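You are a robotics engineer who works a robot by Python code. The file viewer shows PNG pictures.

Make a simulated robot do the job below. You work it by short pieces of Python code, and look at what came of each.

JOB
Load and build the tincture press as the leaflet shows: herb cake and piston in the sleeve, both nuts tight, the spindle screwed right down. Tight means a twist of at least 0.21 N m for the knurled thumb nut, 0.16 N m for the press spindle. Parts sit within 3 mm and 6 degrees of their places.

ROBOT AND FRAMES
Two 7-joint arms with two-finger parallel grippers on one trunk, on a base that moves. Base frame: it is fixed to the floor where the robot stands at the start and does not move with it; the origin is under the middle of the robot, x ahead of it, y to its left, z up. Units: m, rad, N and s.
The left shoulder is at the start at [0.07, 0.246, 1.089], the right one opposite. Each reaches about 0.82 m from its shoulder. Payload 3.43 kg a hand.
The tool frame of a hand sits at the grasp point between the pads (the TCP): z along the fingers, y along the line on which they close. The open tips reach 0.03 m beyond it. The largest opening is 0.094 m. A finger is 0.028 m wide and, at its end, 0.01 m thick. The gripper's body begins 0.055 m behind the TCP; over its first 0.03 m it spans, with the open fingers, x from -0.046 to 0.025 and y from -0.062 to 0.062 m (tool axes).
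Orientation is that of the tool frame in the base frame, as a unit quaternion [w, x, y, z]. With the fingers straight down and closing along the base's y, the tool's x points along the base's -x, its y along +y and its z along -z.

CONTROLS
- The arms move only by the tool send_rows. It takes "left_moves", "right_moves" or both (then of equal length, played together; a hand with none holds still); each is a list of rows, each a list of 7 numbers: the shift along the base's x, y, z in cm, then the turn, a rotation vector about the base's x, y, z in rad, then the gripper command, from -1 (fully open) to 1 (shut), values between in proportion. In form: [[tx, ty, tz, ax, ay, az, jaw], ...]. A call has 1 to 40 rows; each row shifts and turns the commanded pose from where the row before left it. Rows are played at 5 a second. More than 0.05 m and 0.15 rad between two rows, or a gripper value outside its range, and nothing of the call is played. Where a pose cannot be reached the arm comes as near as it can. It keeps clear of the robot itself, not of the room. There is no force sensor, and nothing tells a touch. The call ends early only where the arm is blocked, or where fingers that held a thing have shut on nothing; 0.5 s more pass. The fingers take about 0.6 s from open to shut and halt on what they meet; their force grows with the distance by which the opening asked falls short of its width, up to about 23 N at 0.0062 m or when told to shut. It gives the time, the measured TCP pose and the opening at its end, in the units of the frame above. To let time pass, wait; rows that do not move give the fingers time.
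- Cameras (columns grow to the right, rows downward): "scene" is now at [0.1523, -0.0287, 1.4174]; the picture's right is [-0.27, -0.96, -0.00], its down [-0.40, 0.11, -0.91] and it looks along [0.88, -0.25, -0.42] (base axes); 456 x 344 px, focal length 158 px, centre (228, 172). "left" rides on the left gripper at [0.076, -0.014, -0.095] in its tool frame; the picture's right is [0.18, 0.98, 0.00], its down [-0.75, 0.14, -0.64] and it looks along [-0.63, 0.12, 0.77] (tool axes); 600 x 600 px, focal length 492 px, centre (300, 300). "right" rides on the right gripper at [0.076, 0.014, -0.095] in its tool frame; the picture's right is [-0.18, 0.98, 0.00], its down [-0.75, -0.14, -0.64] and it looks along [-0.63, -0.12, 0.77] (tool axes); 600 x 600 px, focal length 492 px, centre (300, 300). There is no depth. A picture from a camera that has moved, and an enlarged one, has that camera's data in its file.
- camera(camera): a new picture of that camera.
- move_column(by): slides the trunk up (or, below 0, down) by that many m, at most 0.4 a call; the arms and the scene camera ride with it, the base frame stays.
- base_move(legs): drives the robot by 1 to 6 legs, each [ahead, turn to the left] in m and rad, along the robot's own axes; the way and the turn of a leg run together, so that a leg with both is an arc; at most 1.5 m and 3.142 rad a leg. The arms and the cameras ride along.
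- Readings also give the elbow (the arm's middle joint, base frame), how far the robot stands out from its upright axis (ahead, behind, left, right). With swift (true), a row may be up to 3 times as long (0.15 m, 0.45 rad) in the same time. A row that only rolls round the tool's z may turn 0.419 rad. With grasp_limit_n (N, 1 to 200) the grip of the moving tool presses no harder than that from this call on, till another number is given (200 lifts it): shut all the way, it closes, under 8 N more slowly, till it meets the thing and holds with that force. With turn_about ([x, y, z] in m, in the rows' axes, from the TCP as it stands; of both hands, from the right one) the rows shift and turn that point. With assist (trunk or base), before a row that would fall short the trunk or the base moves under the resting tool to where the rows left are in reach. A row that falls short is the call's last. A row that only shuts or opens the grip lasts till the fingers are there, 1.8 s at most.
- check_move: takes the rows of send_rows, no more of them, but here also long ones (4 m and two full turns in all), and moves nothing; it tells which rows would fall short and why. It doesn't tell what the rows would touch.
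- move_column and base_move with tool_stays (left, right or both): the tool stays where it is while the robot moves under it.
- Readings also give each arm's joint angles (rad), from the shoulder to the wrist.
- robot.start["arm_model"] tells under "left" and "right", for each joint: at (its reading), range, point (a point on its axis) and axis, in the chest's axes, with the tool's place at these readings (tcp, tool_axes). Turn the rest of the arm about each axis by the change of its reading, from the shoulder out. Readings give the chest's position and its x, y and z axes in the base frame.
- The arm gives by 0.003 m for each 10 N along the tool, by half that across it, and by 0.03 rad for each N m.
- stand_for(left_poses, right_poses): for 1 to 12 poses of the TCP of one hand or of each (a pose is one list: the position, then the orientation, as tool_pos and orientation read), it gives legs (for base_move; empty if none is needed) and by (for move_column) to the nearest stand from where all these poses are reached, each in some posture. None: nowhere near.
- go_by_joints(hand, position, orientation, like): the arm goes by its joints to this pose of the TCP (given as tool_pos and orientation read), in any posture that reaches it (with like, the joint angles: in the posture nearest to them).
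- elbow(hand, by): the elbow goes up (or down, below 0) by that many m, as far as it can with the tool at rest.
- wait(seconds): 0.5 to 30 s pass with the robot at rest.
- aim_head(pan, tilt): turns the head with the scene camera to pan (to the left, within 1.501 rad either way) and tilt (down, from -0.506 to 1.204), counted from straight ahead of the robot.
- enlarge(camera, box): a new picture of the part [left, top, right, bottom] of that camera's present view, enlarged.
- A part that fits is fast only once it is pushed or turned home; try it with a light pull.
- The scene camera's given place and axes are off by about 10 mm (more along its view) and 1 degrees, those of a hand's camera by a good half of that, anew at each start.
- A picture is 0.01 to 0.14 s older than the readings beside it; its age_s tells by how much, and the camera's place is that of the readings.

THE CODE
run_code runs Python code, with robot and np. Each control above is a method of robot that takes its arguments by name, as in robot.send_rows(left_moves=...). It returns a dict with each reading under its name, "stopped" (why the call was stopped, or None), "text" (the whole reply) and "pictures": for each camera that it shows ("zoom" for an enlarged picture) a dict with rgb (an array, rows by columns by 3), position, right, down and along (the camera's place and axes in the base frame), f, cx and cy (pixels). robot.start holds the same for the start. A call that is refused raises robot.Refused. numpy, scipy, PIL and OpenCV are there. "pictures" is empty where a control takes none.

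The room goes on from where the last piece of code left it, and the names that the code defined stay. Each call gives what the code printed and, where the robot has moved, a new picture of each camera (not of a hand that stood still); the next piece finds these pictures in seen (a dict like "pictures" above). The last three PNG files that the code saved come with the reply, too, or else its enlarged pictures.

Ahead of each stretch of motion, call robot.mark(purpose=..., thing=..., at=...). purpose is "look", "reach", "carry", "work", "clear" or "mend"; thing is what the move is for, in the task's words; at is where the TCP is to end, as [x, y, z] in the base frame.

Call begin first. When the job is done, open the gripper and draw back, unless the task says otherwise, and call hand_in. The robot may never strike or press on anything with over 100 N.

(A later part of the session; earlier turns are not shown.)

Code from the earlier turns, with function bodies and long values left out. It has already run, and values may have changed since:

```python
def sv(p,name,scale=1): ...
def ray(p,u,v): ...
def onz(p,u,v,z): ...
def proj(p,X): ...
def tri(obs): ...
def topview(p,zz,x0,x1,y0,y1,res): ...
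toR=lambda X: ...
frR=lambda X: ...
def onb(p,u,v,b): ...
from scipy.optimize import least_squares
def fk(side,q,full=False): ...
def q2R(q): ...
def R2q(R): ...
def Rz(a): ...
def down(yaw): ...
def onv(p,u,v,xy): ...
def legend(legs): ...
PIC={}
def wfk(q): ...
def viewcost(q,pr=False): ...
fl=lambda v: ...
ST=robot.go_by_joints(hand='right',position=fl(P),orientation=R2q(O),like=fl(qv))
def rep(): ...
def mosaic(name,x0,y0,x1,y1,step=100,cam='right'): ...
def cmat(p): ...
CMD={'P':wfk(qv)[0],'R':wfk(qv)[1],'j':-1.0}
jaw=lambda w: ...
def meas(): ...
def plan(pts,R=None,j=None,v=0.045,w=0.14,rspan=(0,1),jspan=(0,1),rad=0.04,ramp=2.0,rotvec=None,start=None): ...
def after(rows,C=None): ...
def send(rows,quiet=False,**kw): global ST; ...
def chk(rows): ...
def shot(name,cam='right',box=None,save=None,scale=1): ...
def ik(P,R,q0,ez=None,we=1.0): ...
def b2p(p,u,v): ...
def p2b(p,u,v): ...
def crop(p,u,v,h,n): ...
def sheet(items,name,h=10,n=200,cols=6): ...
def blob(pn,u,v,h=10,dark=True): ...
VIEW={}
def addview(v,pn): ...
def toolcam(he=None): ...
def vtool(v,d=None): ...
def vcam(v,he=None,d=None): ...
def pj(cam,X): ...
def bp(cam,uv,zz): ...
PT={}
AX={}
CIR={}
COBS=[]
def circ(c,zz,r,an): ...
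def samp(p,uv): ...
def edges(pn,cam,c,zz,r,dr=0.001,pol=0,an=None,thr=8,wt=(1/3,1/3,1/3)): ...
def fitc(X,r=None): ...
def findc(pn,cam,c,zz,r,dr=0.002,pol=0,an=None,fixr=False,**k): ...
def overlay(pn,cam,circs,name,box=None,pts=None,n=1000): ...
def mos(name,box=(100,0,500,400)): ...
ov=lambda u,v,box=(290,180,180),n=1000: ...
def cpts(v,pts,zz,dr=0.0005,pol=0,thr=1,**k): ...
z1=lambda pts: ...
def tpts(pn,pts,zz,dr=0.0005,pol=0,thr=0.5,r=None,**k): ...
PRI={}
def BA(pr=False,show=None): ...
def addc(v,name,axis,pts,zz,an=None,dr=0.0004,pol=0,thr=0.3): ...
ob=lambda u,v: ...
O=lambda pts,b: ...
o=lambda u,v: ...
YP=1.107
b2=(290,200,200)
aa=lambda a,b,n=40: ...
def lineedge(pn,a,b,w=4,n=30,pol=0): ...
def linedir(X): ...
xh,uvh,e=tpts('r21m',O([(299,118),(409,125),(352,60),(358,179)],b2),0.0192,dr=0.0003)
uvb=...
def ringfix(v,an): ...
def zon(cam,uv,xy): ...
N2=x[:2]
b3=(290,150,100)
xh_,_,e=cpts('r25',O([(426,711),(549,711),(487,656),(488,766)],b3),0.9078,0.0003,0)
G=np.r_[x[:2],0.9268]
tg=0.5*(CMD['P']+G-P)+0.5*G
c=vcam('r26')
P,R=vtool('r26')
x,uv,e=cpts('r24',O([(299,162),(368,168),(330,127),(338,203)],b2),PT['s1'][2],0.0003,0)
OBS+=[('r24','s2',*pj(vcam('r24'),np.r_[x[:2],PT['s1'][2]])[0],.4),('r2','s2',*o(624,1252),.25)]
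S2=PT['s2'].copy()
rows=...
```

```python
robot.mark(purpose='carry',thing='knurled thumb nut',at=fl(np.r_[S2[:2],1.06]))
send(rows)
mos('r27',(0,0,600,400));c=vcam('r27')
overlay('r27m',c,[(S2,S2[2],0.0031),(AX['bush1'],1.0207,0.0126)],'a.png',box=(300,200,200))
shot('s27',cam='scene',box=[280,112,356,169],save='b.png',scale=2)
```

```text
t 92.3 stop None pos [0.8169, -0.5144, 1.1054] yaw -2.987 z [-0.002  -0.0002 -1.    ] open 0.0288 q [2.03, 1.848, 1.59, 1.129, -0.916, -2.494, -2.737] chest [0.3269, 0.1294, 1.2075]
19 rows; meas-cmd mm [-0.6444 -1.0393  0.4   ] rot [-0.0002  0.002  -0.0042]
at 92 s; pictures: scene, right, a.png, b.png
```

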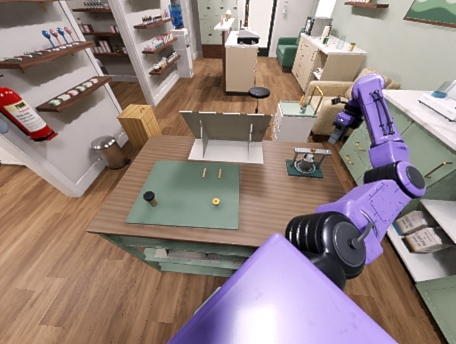

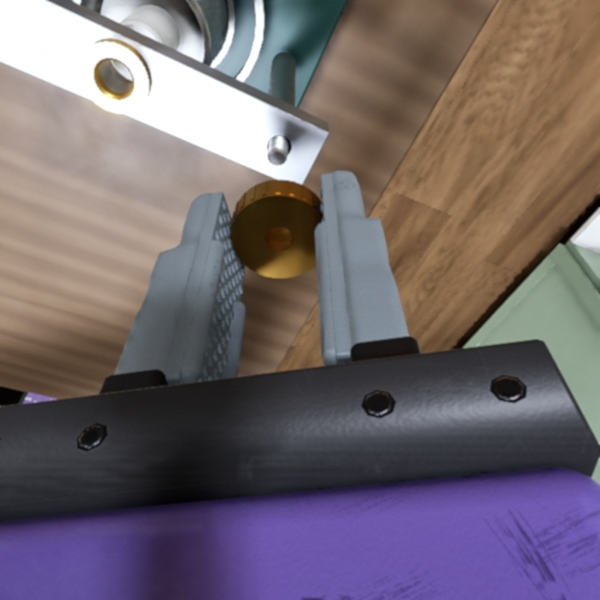

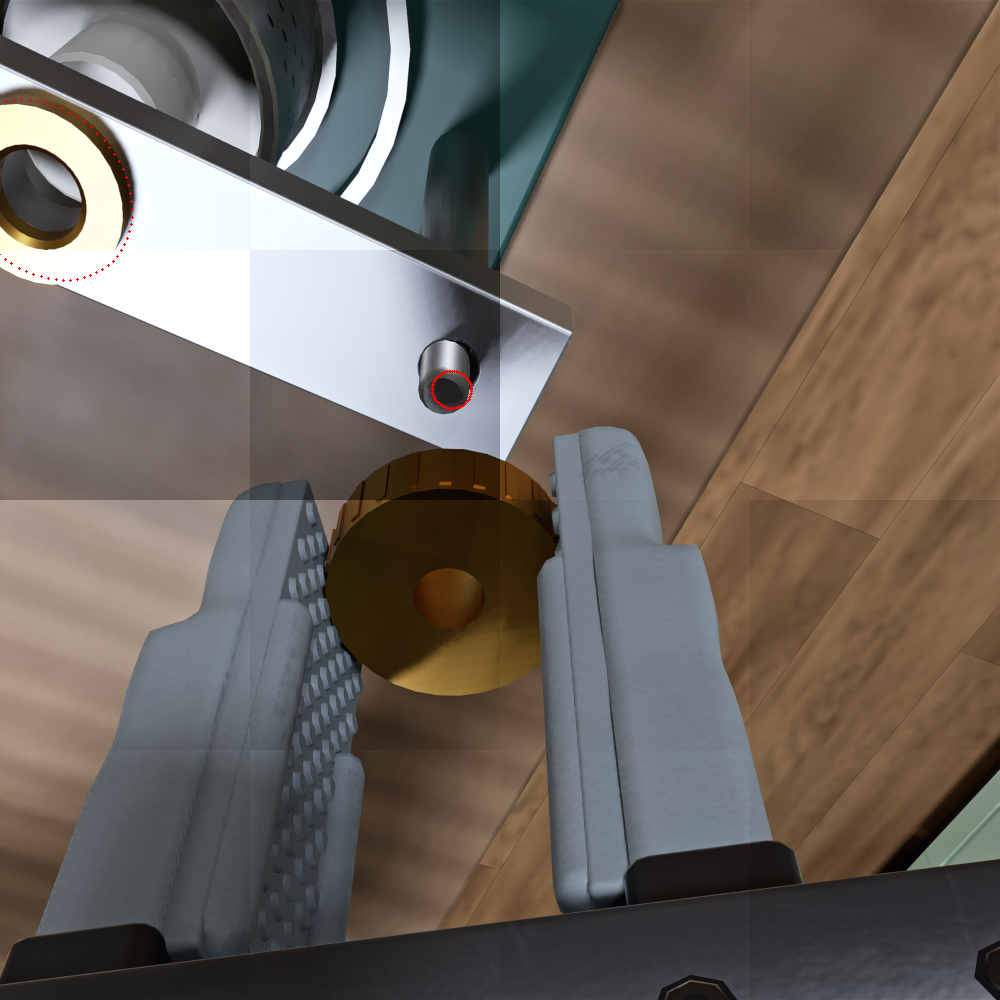

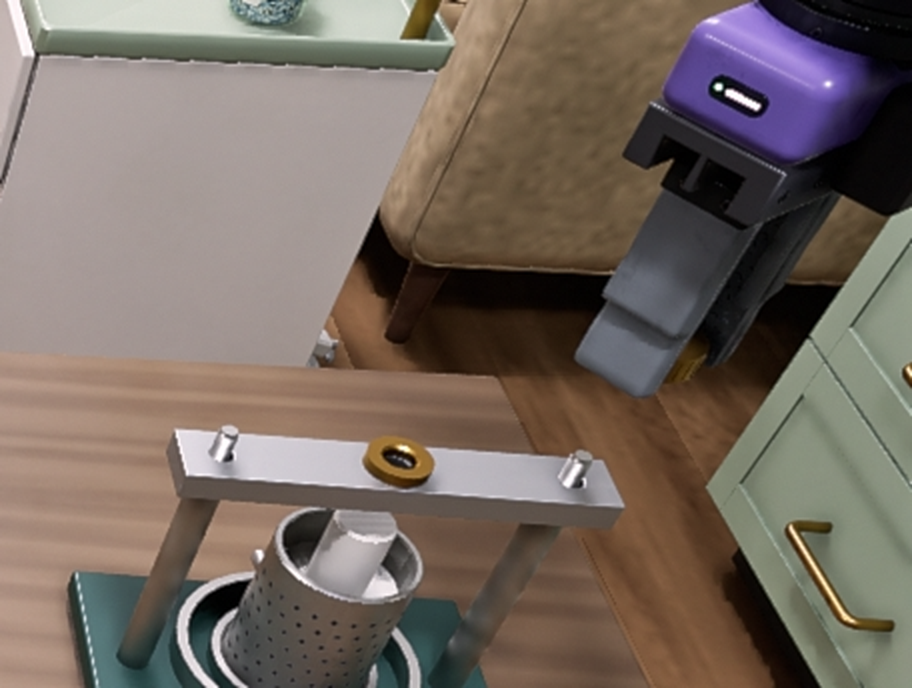

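```python
x,uv,e=cpts('r27',O([(427,390),(465,391),(446,372),(446,409)],b2),S2[2],0.0003,0,thr=0.2);print(x,e);allp=list(uv)
OBS+=[('r27','s2',*pj(c,np.r_[x[:2],S2[2]])[0],.4)]
allp+=addc('r27','bush1','bush1',O([(124,210),(20,103),(45,285),(95,140)],b2),1.0207,dr=0.0005)
allp+=addc('r27','bushi1','bush1',O([(86,205),(25,144),(45,250)],b2),1.0207,dr=0.0005);PRI[('bushi1',1)]=(CIR['bushi'][2],0.00005)
allp+=addc('r27','ro','press',O([(410,50),(398,145),(355,200),(407,10)],b2),0.9114,an=np.linspace(-2.4,-1.45,20),dr=0.0006,pol=-1)
BA(show=['s1','s2','press','bush1'])
S2=PT['s2'].copy();S1=PT['s1'].copy();c=vcam('r27');ZB=CIR['bush1'][1]-0.005
E2=bp(c,ov(572,333,b2),ZB)[0];print('corner',E2,Rz(-YP)[:2,:2]@(E2[:2]-AX['bush1']))
for zz in [0.019,0.0203,0.0215]:
    xn,uvn,e=tpts('r27m',O([(326,590),(445,490),(450,696),(530,520),(535,660)],b2),zz,dr=0.0003,thr=0.3);print(zz,xn,e)
overlay('r27m',c,[],'a.png',box=(200,150,150),pts=allp+list(uvn))
```

```text
[ 0.8176 -0.5084  0.0031] 0.2876590625502016
r27 bush1 [ 0.8459 -0.4496  0.0128] 0.261 67
r27 bushi1 [ 0.846  -0.4493  0.0074] 0.212 54
r27 ro [ 0.8462 -0.4548  0.0433] 0.113 16
cost 162.2 HE [  5.57   6.98 -10.72  -1.34 -12.97  -3.84   0.57] sd [0.37 0.25 0.98 0.89 1.04 1.44 1.45] FG [ 0.0139  0.0477  0.0304 -0.0001]
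r21 [-0.46 -0.14 -0.43 -0.25  0.34  0.02]
r24 [-0.25  0.55  0.33  1.28 -1.65 -0.81]
r27 [-0.56 -4.27 -0.62 -5.95  2.36  0.75]
s1 [ 0.8769 -0.3943  1.0279] [0.3  0.41 1.25]
s2 [ 0.8174 -0.5133  1.0274] [0.34 0.39 1.07]
press [ 0.8471 -0.4539] [0.27 0.31]
bush1 [ 0.846  -0.4553] [0.31 0.4 ]
ri [0.9077 0.034 ] [1.08 0.09]
ro [0.9116 0.0499] [1.07 0.12]
roi [0.9116 0.0458] [1.08 0.12]
bush1 [1.0222 0.0126] [1.07 0.04]
bushi1 [1.0223 0.0073] [1.08 0.04]
corner [ 0.8218 -0.5336  1.0172] [-0.0808 -0.0133]
0.019 [ 0.0012 -0.0028  0.0148] 0.26659093586140664
0.0203 [ 0.0004 -0.0032  0.0149] 0.2664905170844159
0.0215 [-0.0004 -0.0033  0.0151] 0.2548447655956819
at 92 s; pictures: a.png
```

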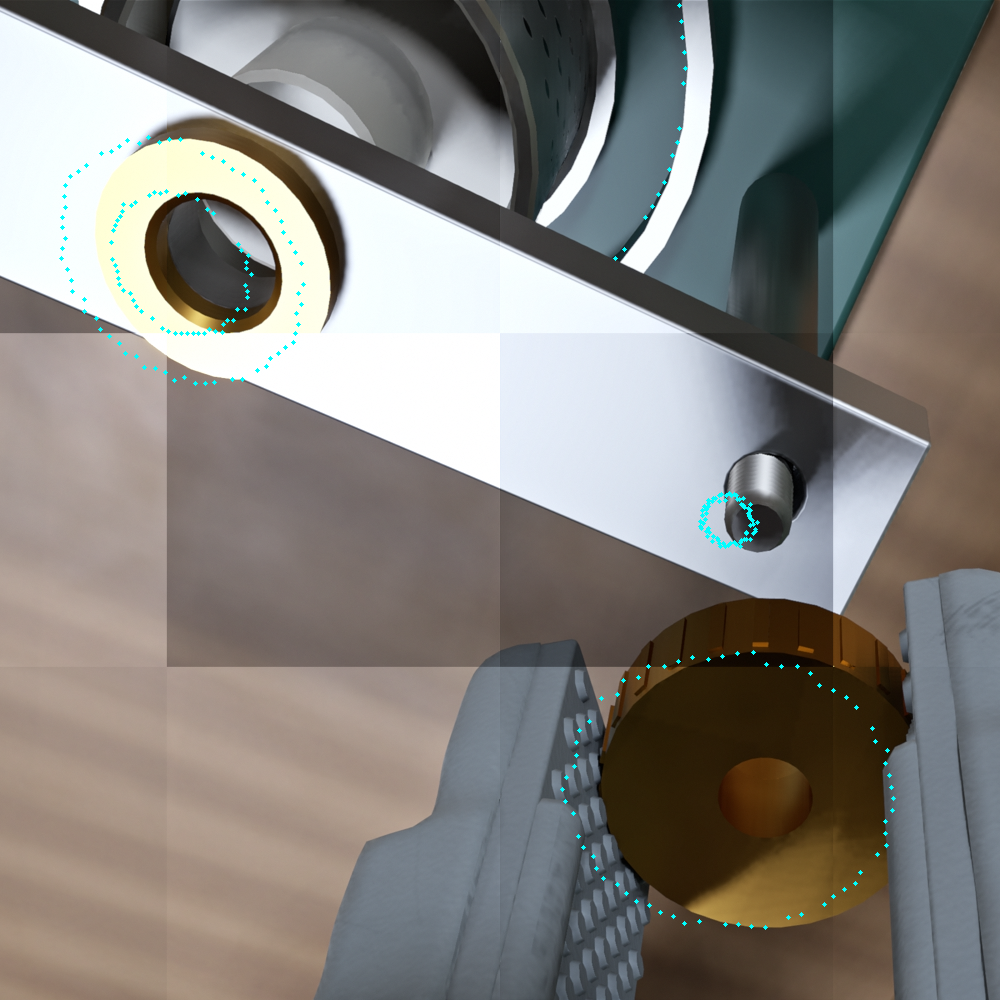

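```python
OBS[:]=[o_ for o_ in OBS if o_[0]!='r27'];COBS[:]=[o_ for o_ in COBS if o_[0]!='r27'];VIEW['r27']['d']=np.zeros(6);c=vcam('r27')
b4=(300,200,200)
x,uv,e=cpts('r27',O([(427,390),(465,391),(446,372),(446,409)],b4),S2[2],0.0003,0,thr=0.2);print(x,e);allp=list(uv)
OBS+=[('r27','s2',*pj(c,np.r_[x[:2],S2[2]])[0],.4)]
allp+=addc('r27','bush1','bush1',O([(124,210),(20,103),(45,285),(95,140)],b4),1.0207,dr=0.0005)
allp+=addc('r27','bushi1','bush1',O([(86,205),(25,144),(45,250)],b4),1.0207,dr=0.0005)
x,uv,e=findc('r27m',c,AX['press'],*CIR['ro'][1:],0.002,-1,an=np.linspace(-2.3,-1.55,20),thr=2,fixr=True);print(x,e);uv=uv[(uv[:,1]>2)&(uv[:,1]<76)];COBS.append(('r27','ro',uv));allp+=list(uv)
BA(show=['s1','s2','press','bush1'])
S2=PT['s2'].copy();S1=PT['s1'].copy();c=vcam('r27');ZB=CIR['bush1'][1]-0.005
E2=bp(c,ov(572,333,b4),ZB)[0];print('corner',E2,Rz(-YP)[:2,:2]@(E2[:2]-AX['bush1']))
for zz in [0.019,0.0203,0.0215]:
    xn,uvn,e=tpts('r27m',O([(326,590),(445,490),(450,696),(530,520),(535,660)],b4),zz,dr=0.0003,thr=0.3);print(zz,xn,e)
overlay('r27m',c,[],'a.png',box=(200,150,150),pts=allp+list(uvn))
```

```text
[ 0.8176 -0.5129  0.0032] 0.12675344338565966
r27 bush1 [ 0.8461 -0.4533  0.0126] 0.04 65
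r27 bushi1 [ 0.8461 -0.4532  0.0074] 0.017 72
[ 0.8464 -0.4528  0.0499] 0.06898342865449607
cost 104.9 HE [  5.38   6.93 -11.1   -1.24 -11.57  -4.23   0.72] sd [0.36 0.24 0.97 0.86 1.   1.42 1.45] FG [ 0.0139  0.0477  0.0302 -0.0001]
r21 [-0.63 -0.14 -0.38 -0.23  0.45  0.03]
r24 [-0.26  0.55  0.51  0.43 -0.2   0.58]
r27 [ 0.08 -0.8  -0.59 -1.73 -0.12 -1.2 ]
s1 [ 0.8768 -0.3945  1.0279] [0.3  0.4  1.24]
s2 [ 0.8178 -0.5134  1.0273] [0.33 0.36 1.05]
press [ 0.847 -0.454] [0.27 0.29]
bush1 [ 0.8466 -0.4546] [0.3  0.35]
ri [0.9076 0.034 ] [1.06 0.08]
ro [0.9117 0.05  ] [1.05 0.12]
roi [0.9116 0.0458] [1.06 0.11]
bush1 [1.0213 0.0126] [1.06 0.04]
bushi1 [1.0214 0.0073] [1.07 0.04]
res ('r27', 's2', np.float64(279.3687979372126), np.float64(156.25456182898512), 0.4) [-2.6612  0.5265]
corner [ 0.8221 -0.5338  1.0163] [-0.0818 -0.0135]
0.019 [ 0.0008 -0.0001  0.0147] 0.1944834384519606
0.0203 [ 0.     -0.0004  0.0149] 0.20883478004647227
0.0215 [-0.0008 -0.0006  0.015 ] 0.23283778094884175
at 92 s; pictures: a.png
```

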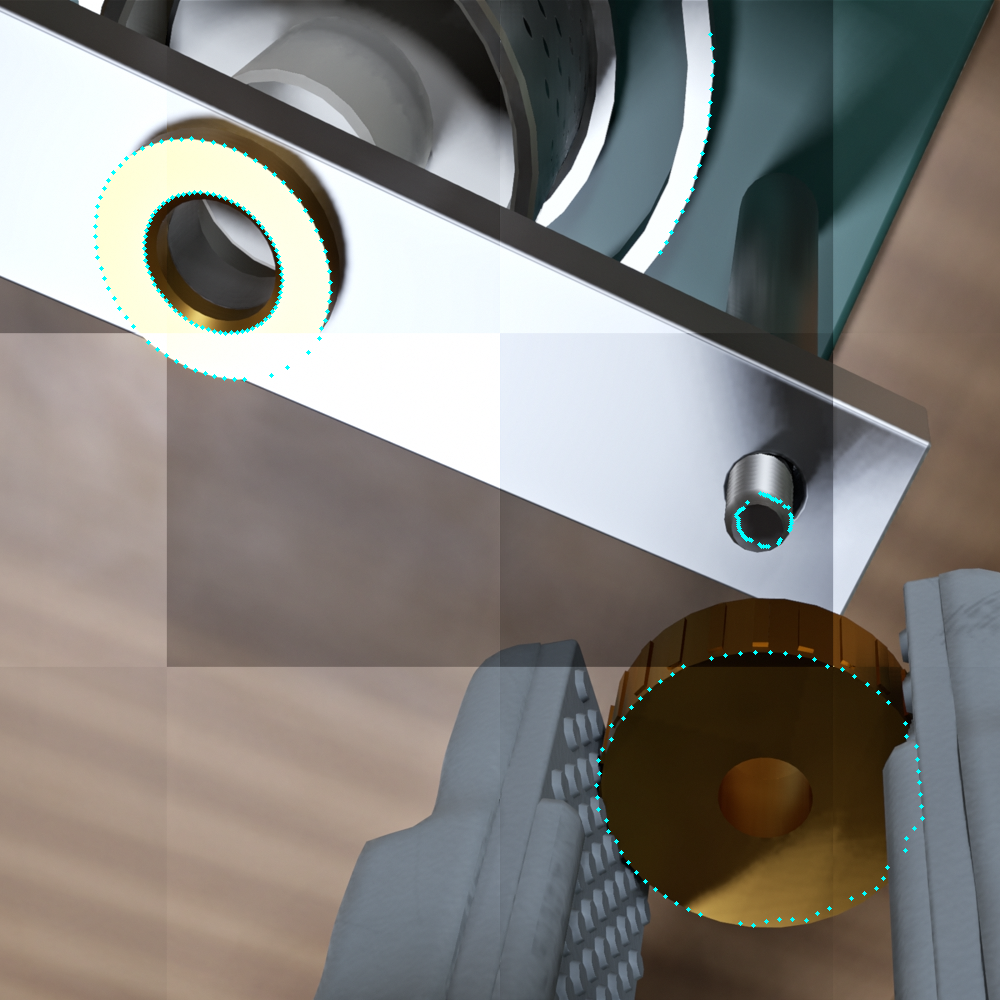

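```python
b5=(200,150,150)
OBS[:]=[o_ for o_ in OBS if o_[0]!='r27']+[('r27','s2',*ov(759,526.5,b5),.4)]
BA(show=['s1','s2','press','bush1'])
S2=PT['s2'].copy();S1=PT['s1'].copy();c=vcam('r27');ZB=CIR['bush1'][1]-0.005
E2=bp(c,ov(930,444,b5),ZB)[0]
for zz in [0.0195,0.0203]:
    xn,uvn,e=tpts('r27m',O([(719,798),(812,798),(765,757),(766,839)],b5),zz,dr=0.0002,thr=0.2);print(zz,xn,e)
    print(findc('r27m',vcam('tool'),xn[:2],zz,0.0151,0.0004,0,thr=0.3,an=np.r_[np.linspace(-.7,.7,20),np.linspace(2.6,4.4,25)])[::2])
P,R=vtool('r27');B=P+R@np.r_[xn[:2],0.035];d=S2[:2]-B[:2];ideal=S2[:2]-(CMD['R']@np.r_[xn[:2],0])[:2];print(d,ideal,CMD['P'])
tg=0.4*(CMD['P'][:2]+d)+0.6*ideal
send(plan([np.r_[tg,1.0275+0.0353+0.003]],v=0.018))
mos('r28',(0,0,500,400));c=vcam('r28')
overlay('r28m',c,[(S2,S2[2],0.0031),(AX['bush1'],*CIR['bush1'][1:]),(E2,ZB,0.0003)],'a.png',box=(200,200,200))
shot('s28',cam='scene',box=[280,112,356,169],save='b.png',scale=2)
```

```text
cost 99.8 HE [  5.29   6.93 -11.05  -1.3  -11.61  -3.97   0.31] sd [0.36 0.24 0.97 0.85 0.98 1.41 1.44] FG [ 0.0139  0.0477  0.0301 -0.0001]
r21 [-0.62 -0.14 -0.38 -0.22  0.44  0.02]
r24 [-0.23  0.75  0.01  0.33 -0.1  -0.09]
r27 [ 0.3  -0.94 -0.48 -1.18 -0.   -0.16]
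s1 [ 0.8767 -0.3945  1.0281] [0.3  0.4  1.24]
s2 [ 0.8175 -0.5132  1.0278] [0.33 0.36 1.05]
press [ 0.847 -0.454] [0.27 0.3 ]
bush1 [ 0.8466 -0.4544] [0.3  0.36]
ri [0.9078 0.034 ] [1.06 0.08]
ro [0.9118 0.0499] [1.05 0.12]
roi [0.9118 0.0458] [1.06 0.11]
bush1 [1.021  0.0126] [1.05 0.04]
bushi1 [1.0211 0.0073] [1.06 0.04]
0.0195 [0.0002 0.0002 0.0044] 0.023000996283998033
(array([0.0002, 0.0002, 0.015 ]), 0.030047880489279186)
0.0203 [-0.0003  0.      0.0044] 0.02166362177735545
(array([-0.0003,  0.    ,  0.0151]), 0.028341351126851558)
[0.0006 0.0023] [ 0.8178 -0.5131] [ 0.8175 -0.5134  1.105 ]
t 93.8 stop None pos [0.8163, -0.5121, 1.0646] yaw -2.987 z [-0.002  -0.0002 -1.    ] open 0.0288 q [2.054, 1.899, 1.464, 1.176, -1.002, -2.32, -2.836] chest [0.3269, 0.1294, 1.2075]
5 rows; meas-cmd mm [-1.6498  0.1654 -1.2   ] rot [-0.0002  0.002  -0.0042]
at 94 s; pictures: scene, right, a.png, b.png
```

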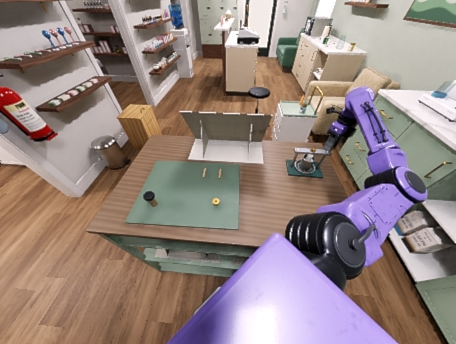

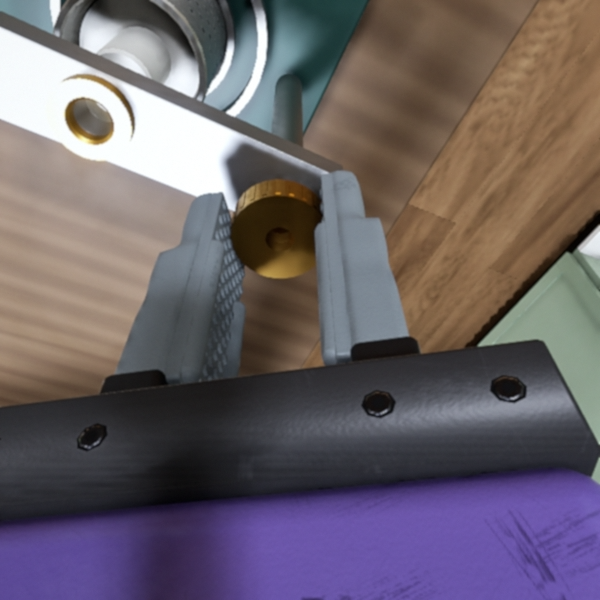

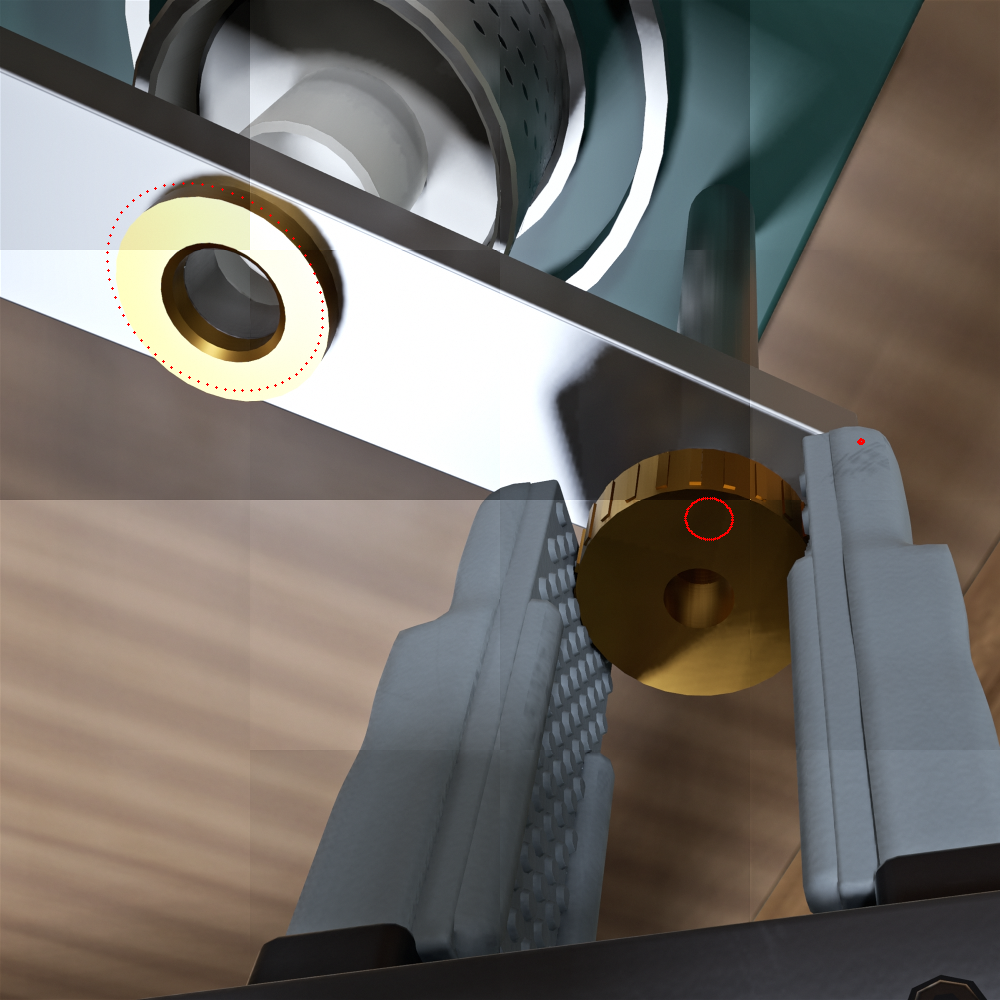

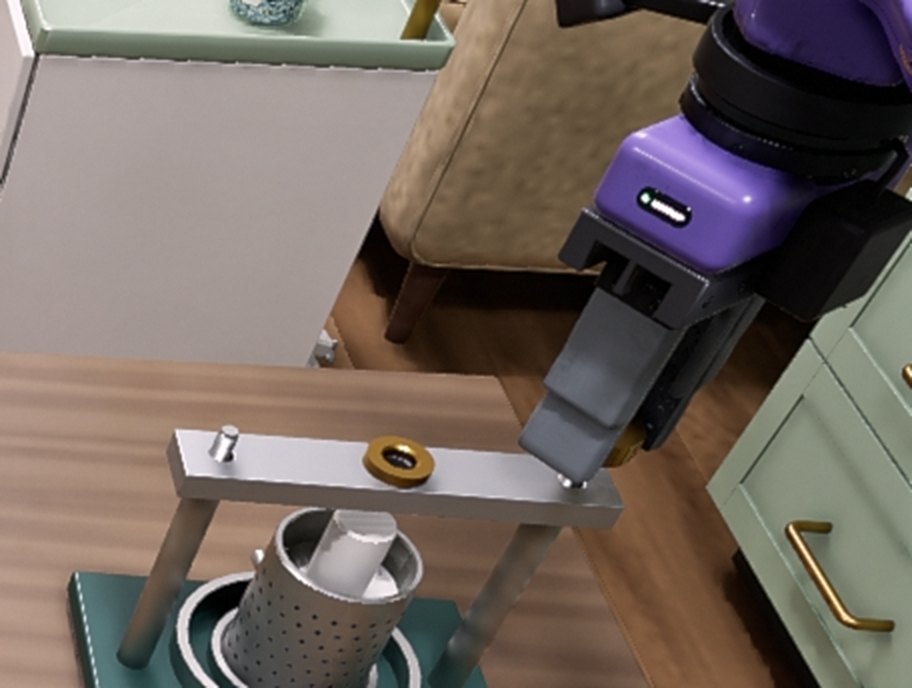

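```python
def locate(v,feats=(('bushi1',1),('bush1',0),('ro',-1),('roi',1),('ri',-1)),pr=True,show=None,box=(300,200,200)):
    pn=VIEW[v]['pn'];d=np.zeros(6);sig=np.array([.001,.001,.001,.002,.002,.002]);an=np.linspace(0,2*np.pi,120,endpoint=False)
    for dr,fs in [(0.0022,2.0),(0.0012,0.8),(0.0006,0.4),(0.0005,0.3)]:
        cam=vcam(v,d=d);E=[]
        for n,pol in feats:
            uv=edges(pn,cam,AX[CIR[n][0]],CIR[n][1],CIR[n][2],dr,pol,an,thr=(40 if n[0]=='r' else 12)*min(1,dr/0.0015))
            if len(uv)>5:
                uv=uv[(uv[:,1]<350)&(uv[:,1]>2)&(np.abs((uv+50)%100-50).min(1)>0.6)]
                if len(uv)>5:E.append((n,uv))
        def res(d):
            cam=vcam(v,d=d);r=[]
            for n,uv in E:
                X=bp(cam,uv,CIR[n][1]);r.append((np.linalg.norm(X[:,:2]-AX[CIR[n][0]],axis=1)-CIR[n][2])/np.linalg.norm(X-cam[0],axis=1)*491.5)
            return np.concatenate(r) if r else np.zeros(1)
        for k in range(5):
            w=1/np.sqrt(1+(res(d)/(fs*(3 if k==0 else 1)))**2)
            s=least_squares(lambda x:np.r_[res(x)*w/0.6,x/sig],d,x_scale=0.001);d=s.x
    VIEW[v]['d']=d;P,R=vtool(v);r=res(d);sd=np.sqrt(np.diag(np.linalg.inv(s.jac.T@s.jac)))
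    if pr: print(v,'true',P,'true-cmd',np.round((P-PIC[pn]['cP'])*1000,2),'d',np.round(d*1000,1),'sd',np.round(sd[:3]*1000,2),[(n,len(uv)) for n,uv in E],'inl',(np.abs(r)<0.5).sum())
    if show: overlay(pn,vcam(v),[],show,box=box,pts=np.vstack([uv for n,uv in E])[np.abs(r)<0.5] if E else None)
    return P,R
P,R=locate('r28',show='a.png',box=(200,200,200))
B=P+R@np.r_[xn[:2],0.035];print(B,S2,(S2-B)*1000)
```

```text
r28 true [ 0.8179 -0.5118  1.0652] true-cmd [-0.07  0.45 -0.63] d [ 1.6  0.3  0.6 -1.5 -0.7 -0.3] sd [0.14 0.11 0.15] [('bushi1', 114), ('bush1', 116), ('ro', 26), ('roi', 28), ('ri', 31)] inl 306
[ 0.8175 -0.512   1.0302] [ 0.8175 -0.5132  1.0278] [-0.0544 -1.1841 -2.4105]
at 94 s; pictures: a.png
```

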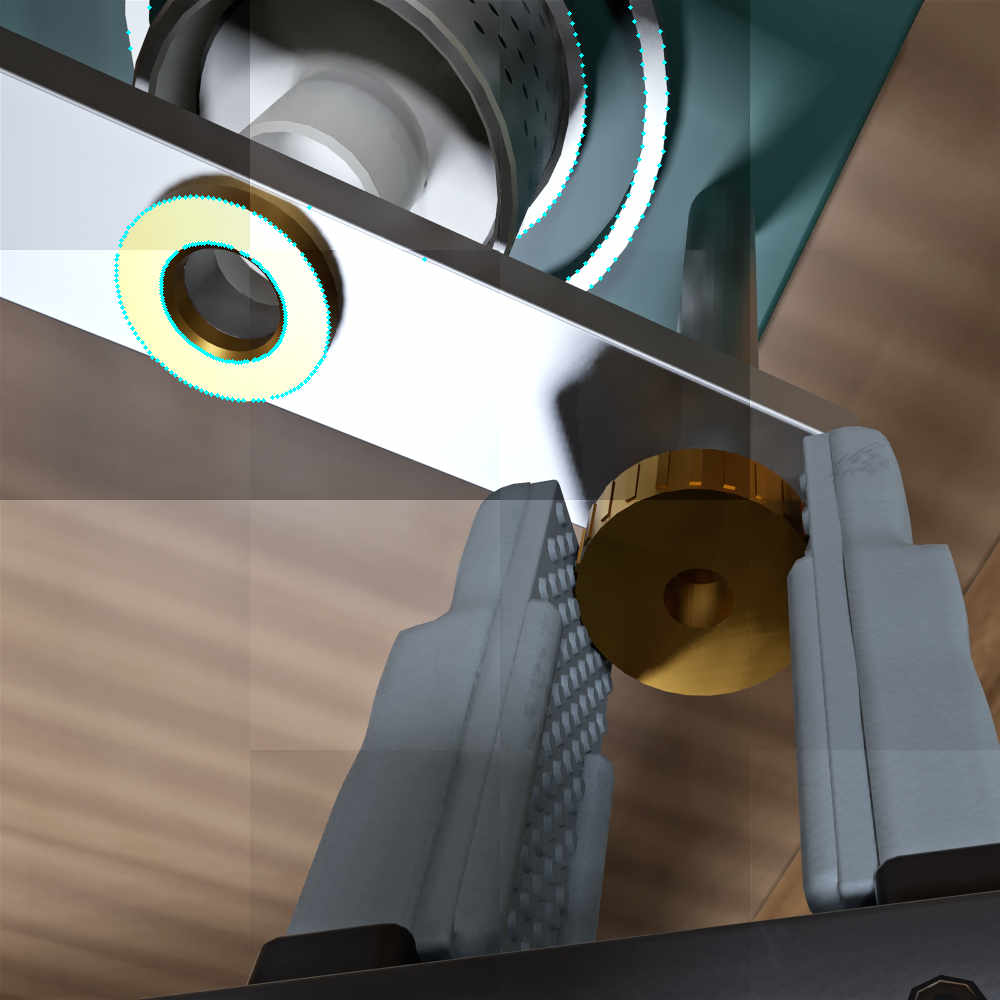

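```python
def nutin(v,g=None):
    pn=VIEW[v]['pn'];tc=vcam('tool');g=NT if g is None else g
    x,uv,e=findc(pn,tc,g[:2],g[2],0.0044,0.0015,0,thr=0.2)
    x,uv,e=findc(pn,tc,x[:2],g[2],0.0151,0.0006,0,thr=0.2,an=np.r_[np.linspace(-.8,.8,24),np.linspace(2.5,4.3,30)])
    zz=(g[2]-tc[0][2])*0.0151/x[2]+tc[0][2];x,_=fitc(bp(tc,uv,zz))
    n=np.r_[x[:2],zz];P,R=vtool(v);print('nut in tool',np.round(n*1000,2),'e %.3f'%e,len(uv),'top',P+R@n);return n
NT=np.array([-0.0003,0,0.0203]);NT=nutin('r28')
send([[0,-0.11,-0.05,0,0,0,1],[0,0,-0.15,0,0,0,1],[0,0,-0.15,0,0,0,1],[0,0,-0.15,0,0,0,1]])
mos('r29',(0,0,400,300));P,R=locate('r29',show='a.png',box=(200,200,200));n=nutin('r29')
shot('s29',cam='scene',box=[280,112,356,169],save='b.png',scale=2)
```

```text
nut in tool [-0.49  0.01 20.51] e 0.038 50 top [ 0.8174 -0.5119  1.0447]
t 94.8 stop None pos [0.8167, -0.5139, 1.0606] yaw -2.987 z [-0.002  -0.0002 -1.    ] open 0.0288 q [2.058, 1.899, 1.456, 1.168, -1.011, -2.306, -2.852] chest [0.3269, 0.1297, 1.2076]
4 rows; meas-cmd mm [-1.2498 -0.5346 -0.2   ] rot [-0.0002  0.002  -0.0042]
r29 true [ 0.8173 -0.514   1.0623] true-cmd [-0.6  -0.59  1.51] d [ 0.6 -0.1  1.7 -1.9 -0.  -0.2] sd [0.14 0.11 0.15] [('bushi1', 113), ('bush1', 117), ('ro', 27), ('roi', 27), ('ri', 32)] inl 308
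nut in tool [-0.48 -0.   20.5 ] e 0.046 52 top [ 0.8169 -0.514   1.0418]
at 95 s; pictures: scene, a.png, b.png
```

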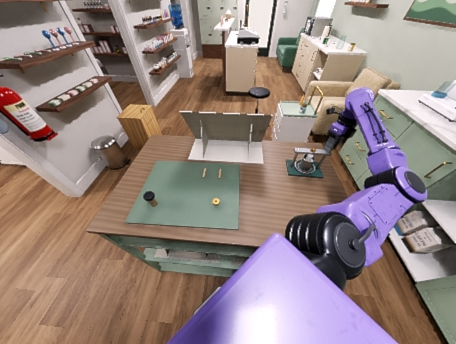

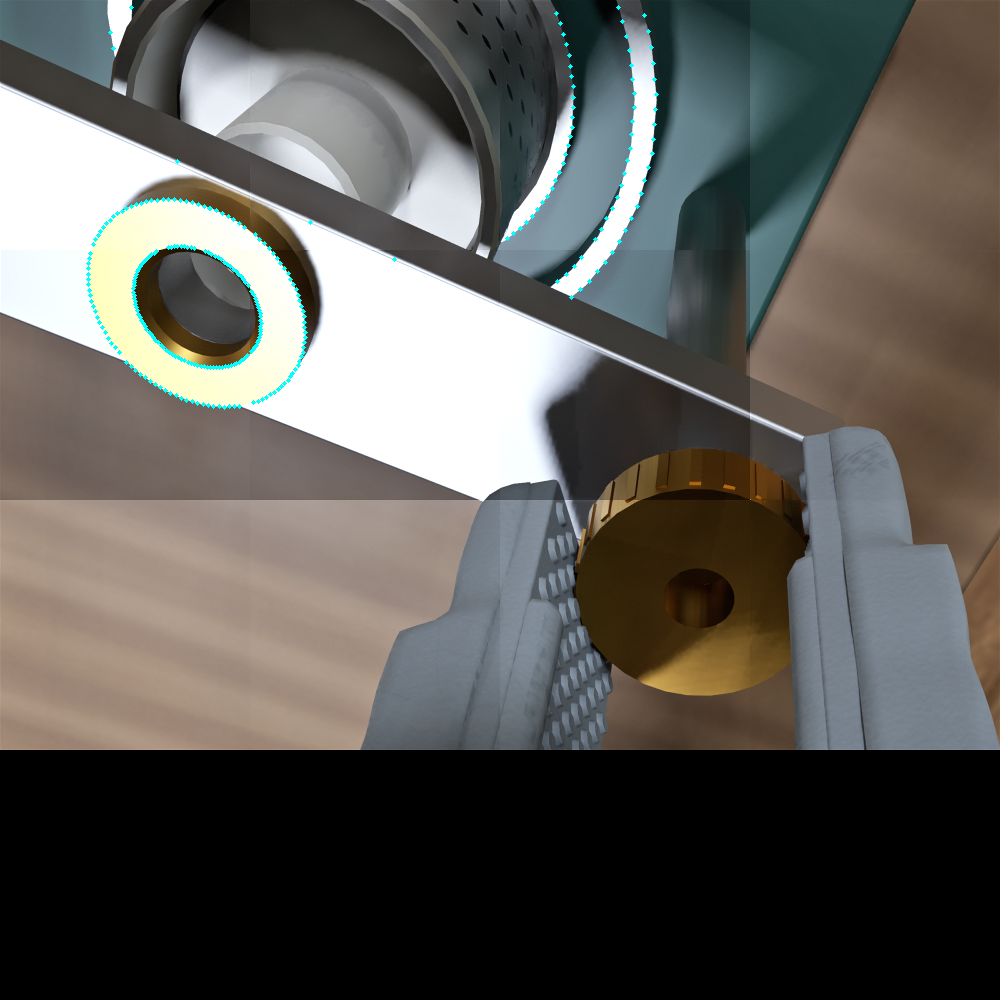

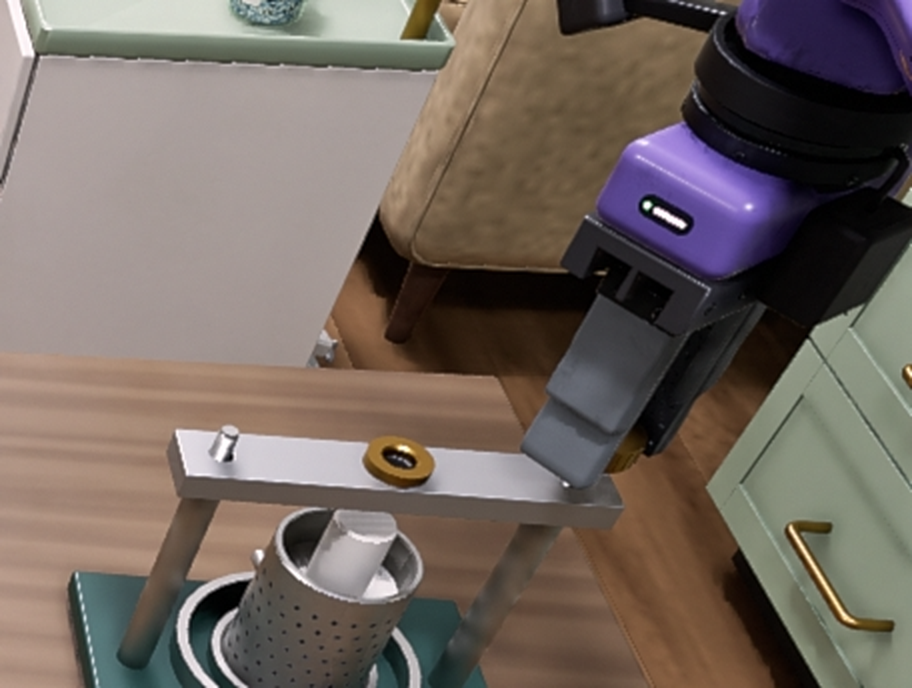

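```python
def turnrows(ang,dz=0,dxy=(0,0),j=1.0,w=0.4,ease=True):
    n=1
    while True:
        k=np.arange(n);sp=np.minimum(1,np.minimum(k+1,n-k)/2) if ease else np.ones(n)
        if sp.sum()*w>=abs(ang)-1e-9:break
        n+=1
    sp/=sp.sum()
    return [fl([dxy[0]*100*s,dxy[1]*100*s,dz*100*s,0,0,ang*s,j]) for s in sp]
robot.mark(purpose='work',thing='knurled thumb nut',at=fl(np.r_[S2[:2],1.051]))
rows=turnrows(-2.2,-0.0012);rows[0][0]=0.02;rows[0][1]=0.04
for r_ in rows[1:]: r_[0]-=0.07/(len(rows)-1);r_[1]-=0.05/(len(rows)-1)
try: send(rows)
except robot.Refused as ex: print('refused',ex)
else:
    mos('r30',(0,0,600,400));P,R=locate('r30',show='a.png');n=nutin('r30')
    shot('s30',cam='scene',box=[280,112,356,169],save='b.png',scale=2)
```

```text
t 96.7 stop None pos [0.8178, -0.5144, 1.0595] yaw 1.096 z [ 0.0013  0.0055 -1.    ] open 0.0288 q [1.709, 1.899, 1.625, 1.166, -0.942, -2.133, -0.74] chest [0.3268, 0.1299, 1.2075]
7 rows; meas-cmd mm [ 0.3502 -0.9346 -0.1   ] rot [ 0.0055 -0.0013 -0.0044]
r30 true [ 0.8169 -0.5139  1.0591] true-cmd [-0.53 -0.46 -0.51] d [-0.9  0.5 -0.4 -1.5 -0.   0.3] sd [0.21 0.21 0.17] [('bushi1', 40), ('bush1', 37), ('ro', 49), ('roi', 48), ('ri', 31)] inl 203
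nut in tool [-0.61 -0.03 20.72] e 0.036 52 top [ 0.8173 -0.5133  1.0384]
at 97 s; pictures: scene, right, a.png, b.png
```

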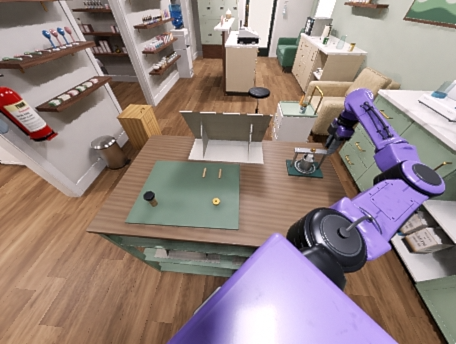

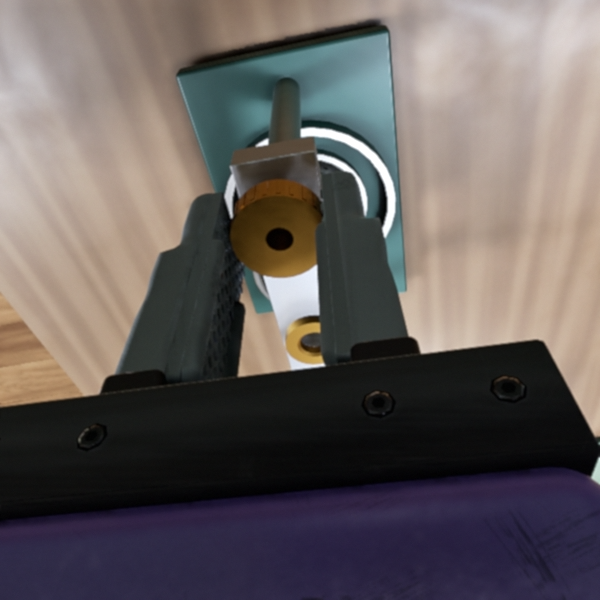

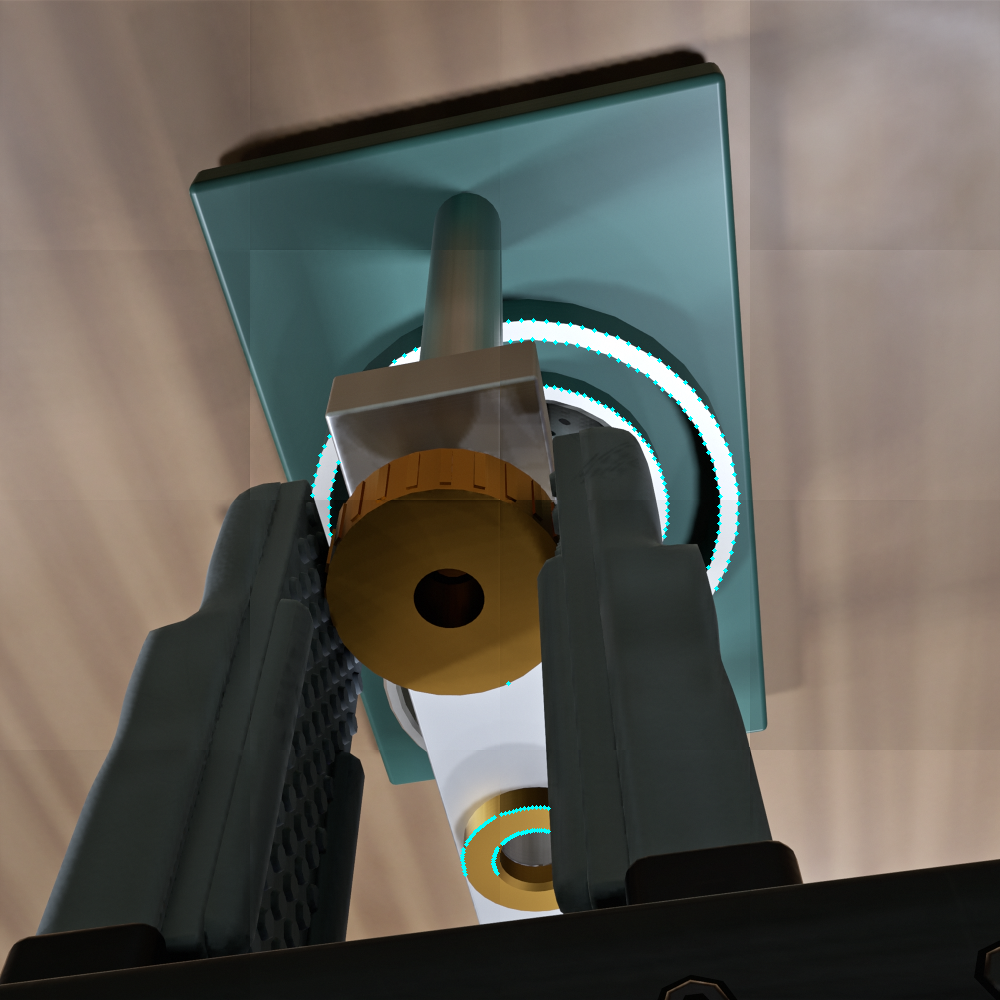

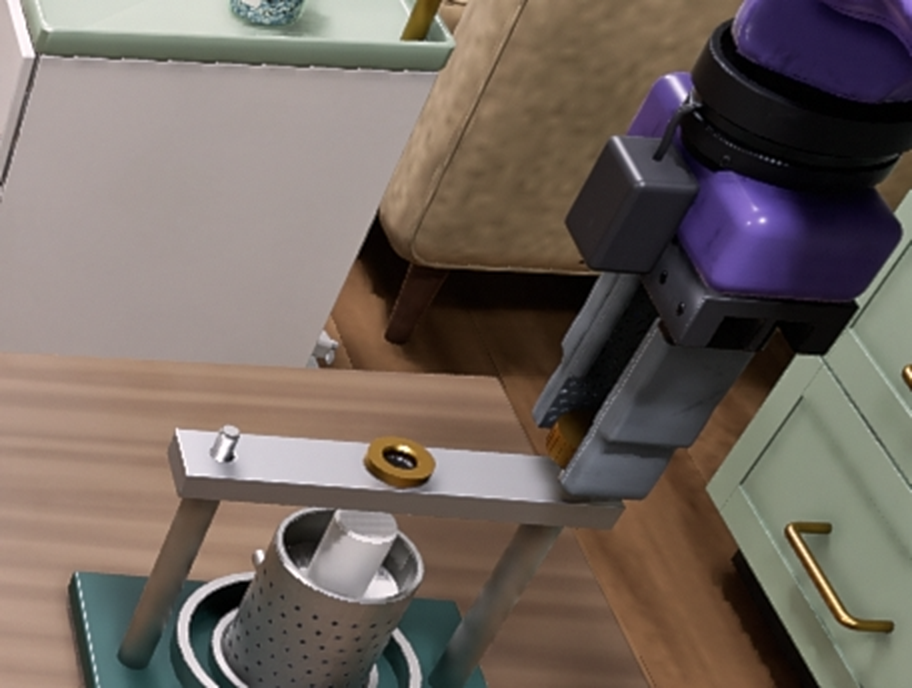

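```python
def screw(ang,dz,first=0.0,w=0.4,off=None):
    off=NT if off is None else off
    rows=turnrows(ang,dz,w=w);C=dict(CMD);o_=np.r_[off[:2],0]
    for r_ in rows:
        R1=Rz(r_[5])@C['R'];sh=(C['R']@o_-R1@o_)*100;r_[0]+=float(sh[0]);r_[1]+=float(sh[1]);C['R']=R1
    rows[0][2]+=first*100
    return rows
send(screw(-3.55,-0.002,first=-0.0015))
mos('r31',(0,0,600,400));P,R=locate('r31',show='a.png');n=nutin('r31')
shot('s31',cam='scene',box=[280,112,356,169],save='b.png',scale=2)
```

```text
t 99.1 stop None pos [0.817, -0.5132, 1.0548] yaw -2.447 z [-0.0007  0.0019 -1.    ] open 0.0289 q [1.166, 1.932, 1.876, 1.171, -0.805, -1.89, 2.672] chest [0.3269, 0.1293, 1.2072]
10 rows; meas-cmd mm [-1.0331 -0.4848 -1.3   ] rot [0.0019 0.0007 0.0025]
r31 true [ 0.8179 -0.5124  1.0561] true-cmd [-0.13  0.28 -0.01] d [ 0.9  0.8  1.3  0.1 -0.6 -0.1] sd [0.15 0.07 0.2 ] [('bushi1', 110), ('bush1', 69), ('ro', 17), ('roi', 17), ('ri', 11)] inl 221
nut in tool [-1.11 -0.04 20.96] e 0.025 50 top [ 0.817  -0.5131  1.0351]
at 99 s; pictures: scene, right, a.png, b.png
```

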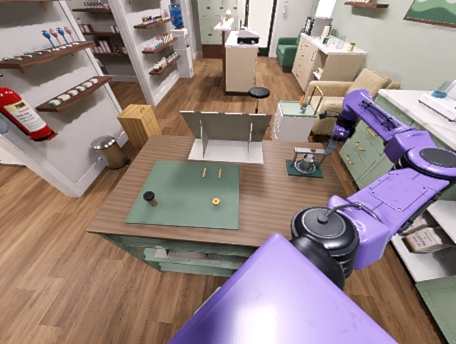

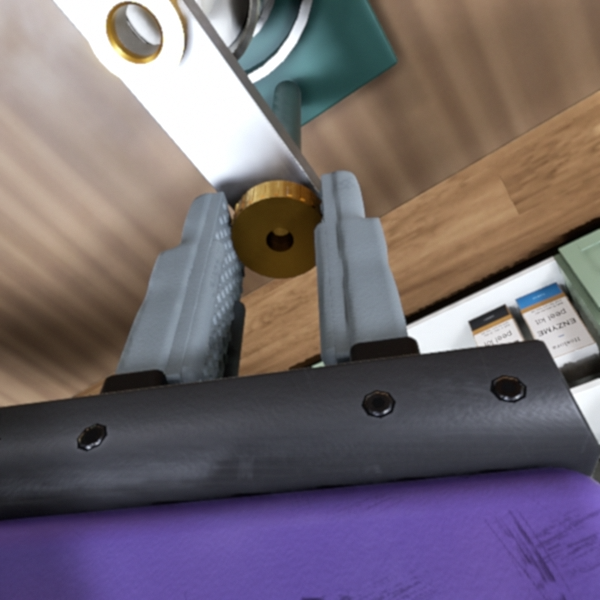

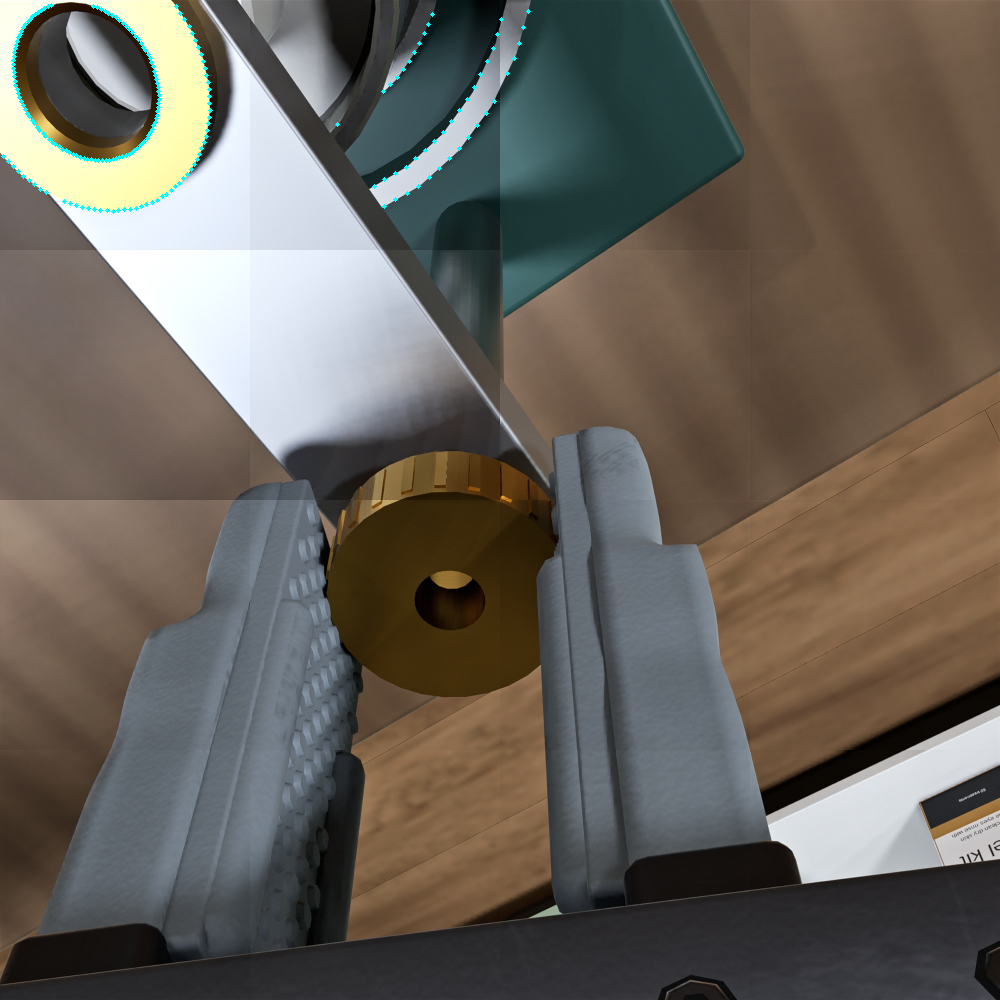

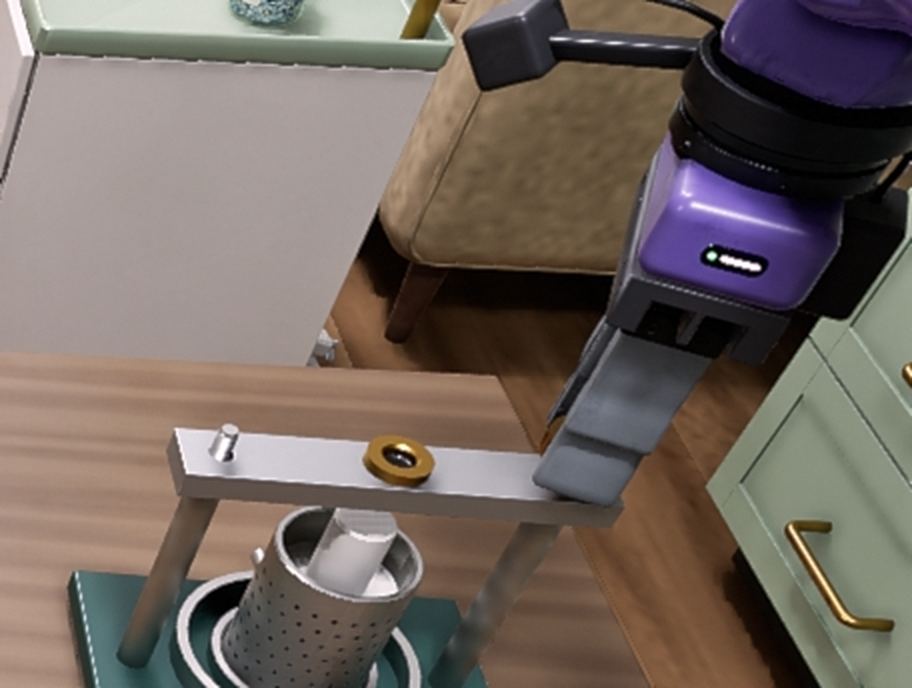

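```python
rows=[[0,0,0,0,0,0,jaw(0.041)]]+turnrows(5.65,0,S2[:2]+[-0.0002,0]-CMD['P'][:2],j=jaw(0.041))
if 'every row' in chk(rows): send(rows)
print(ST['right_elbow'])
mos('r32',(0,0,400,300));P,R=locate('r32',show='a.png',box=(200,200,200));n=nutin('r32')
shot('s32',cam='scene',box=[280,112,356,169],save='b.png',scale=2)
```

```text
every row is in reach
t 103.3 stop None pos [0.8171, -0.5132, 1.0546] yaw -3.082 z [ 0.0001 -0.002  -1.    ] open 0.0407 q [1.997, 1.901, 1.47, 1.175, -1.011, -2.253, -2.78] chest [0.3278, 0.1285, 1.2078]
17 rows; meas-cmd mm [-0.1939 -0.0368 -1.5   ] rot [-0.002  -0.0001  0.0016]
[0.5257, -0.36, 1.177]
r32 true [ 0.8184 -0.5128  1.056 ] true-cmd [ 1.13  0.36 -0.14] d [ 1.3  0.4  1.4 -1.1  1.1 -0.3] sd [0.13 0.11 0.13] [('bushi1', 114), ('bush1', 118), ('ro', 33), ('roi', 34), ('ri', 36)] inl 328
nut in tool [-1.29 -0.05 20.85] e 0.029 51 top [ 0.8171 -0.5129  1.0351]
at 103 s; pictures: scene, right, a.png, b.png
```

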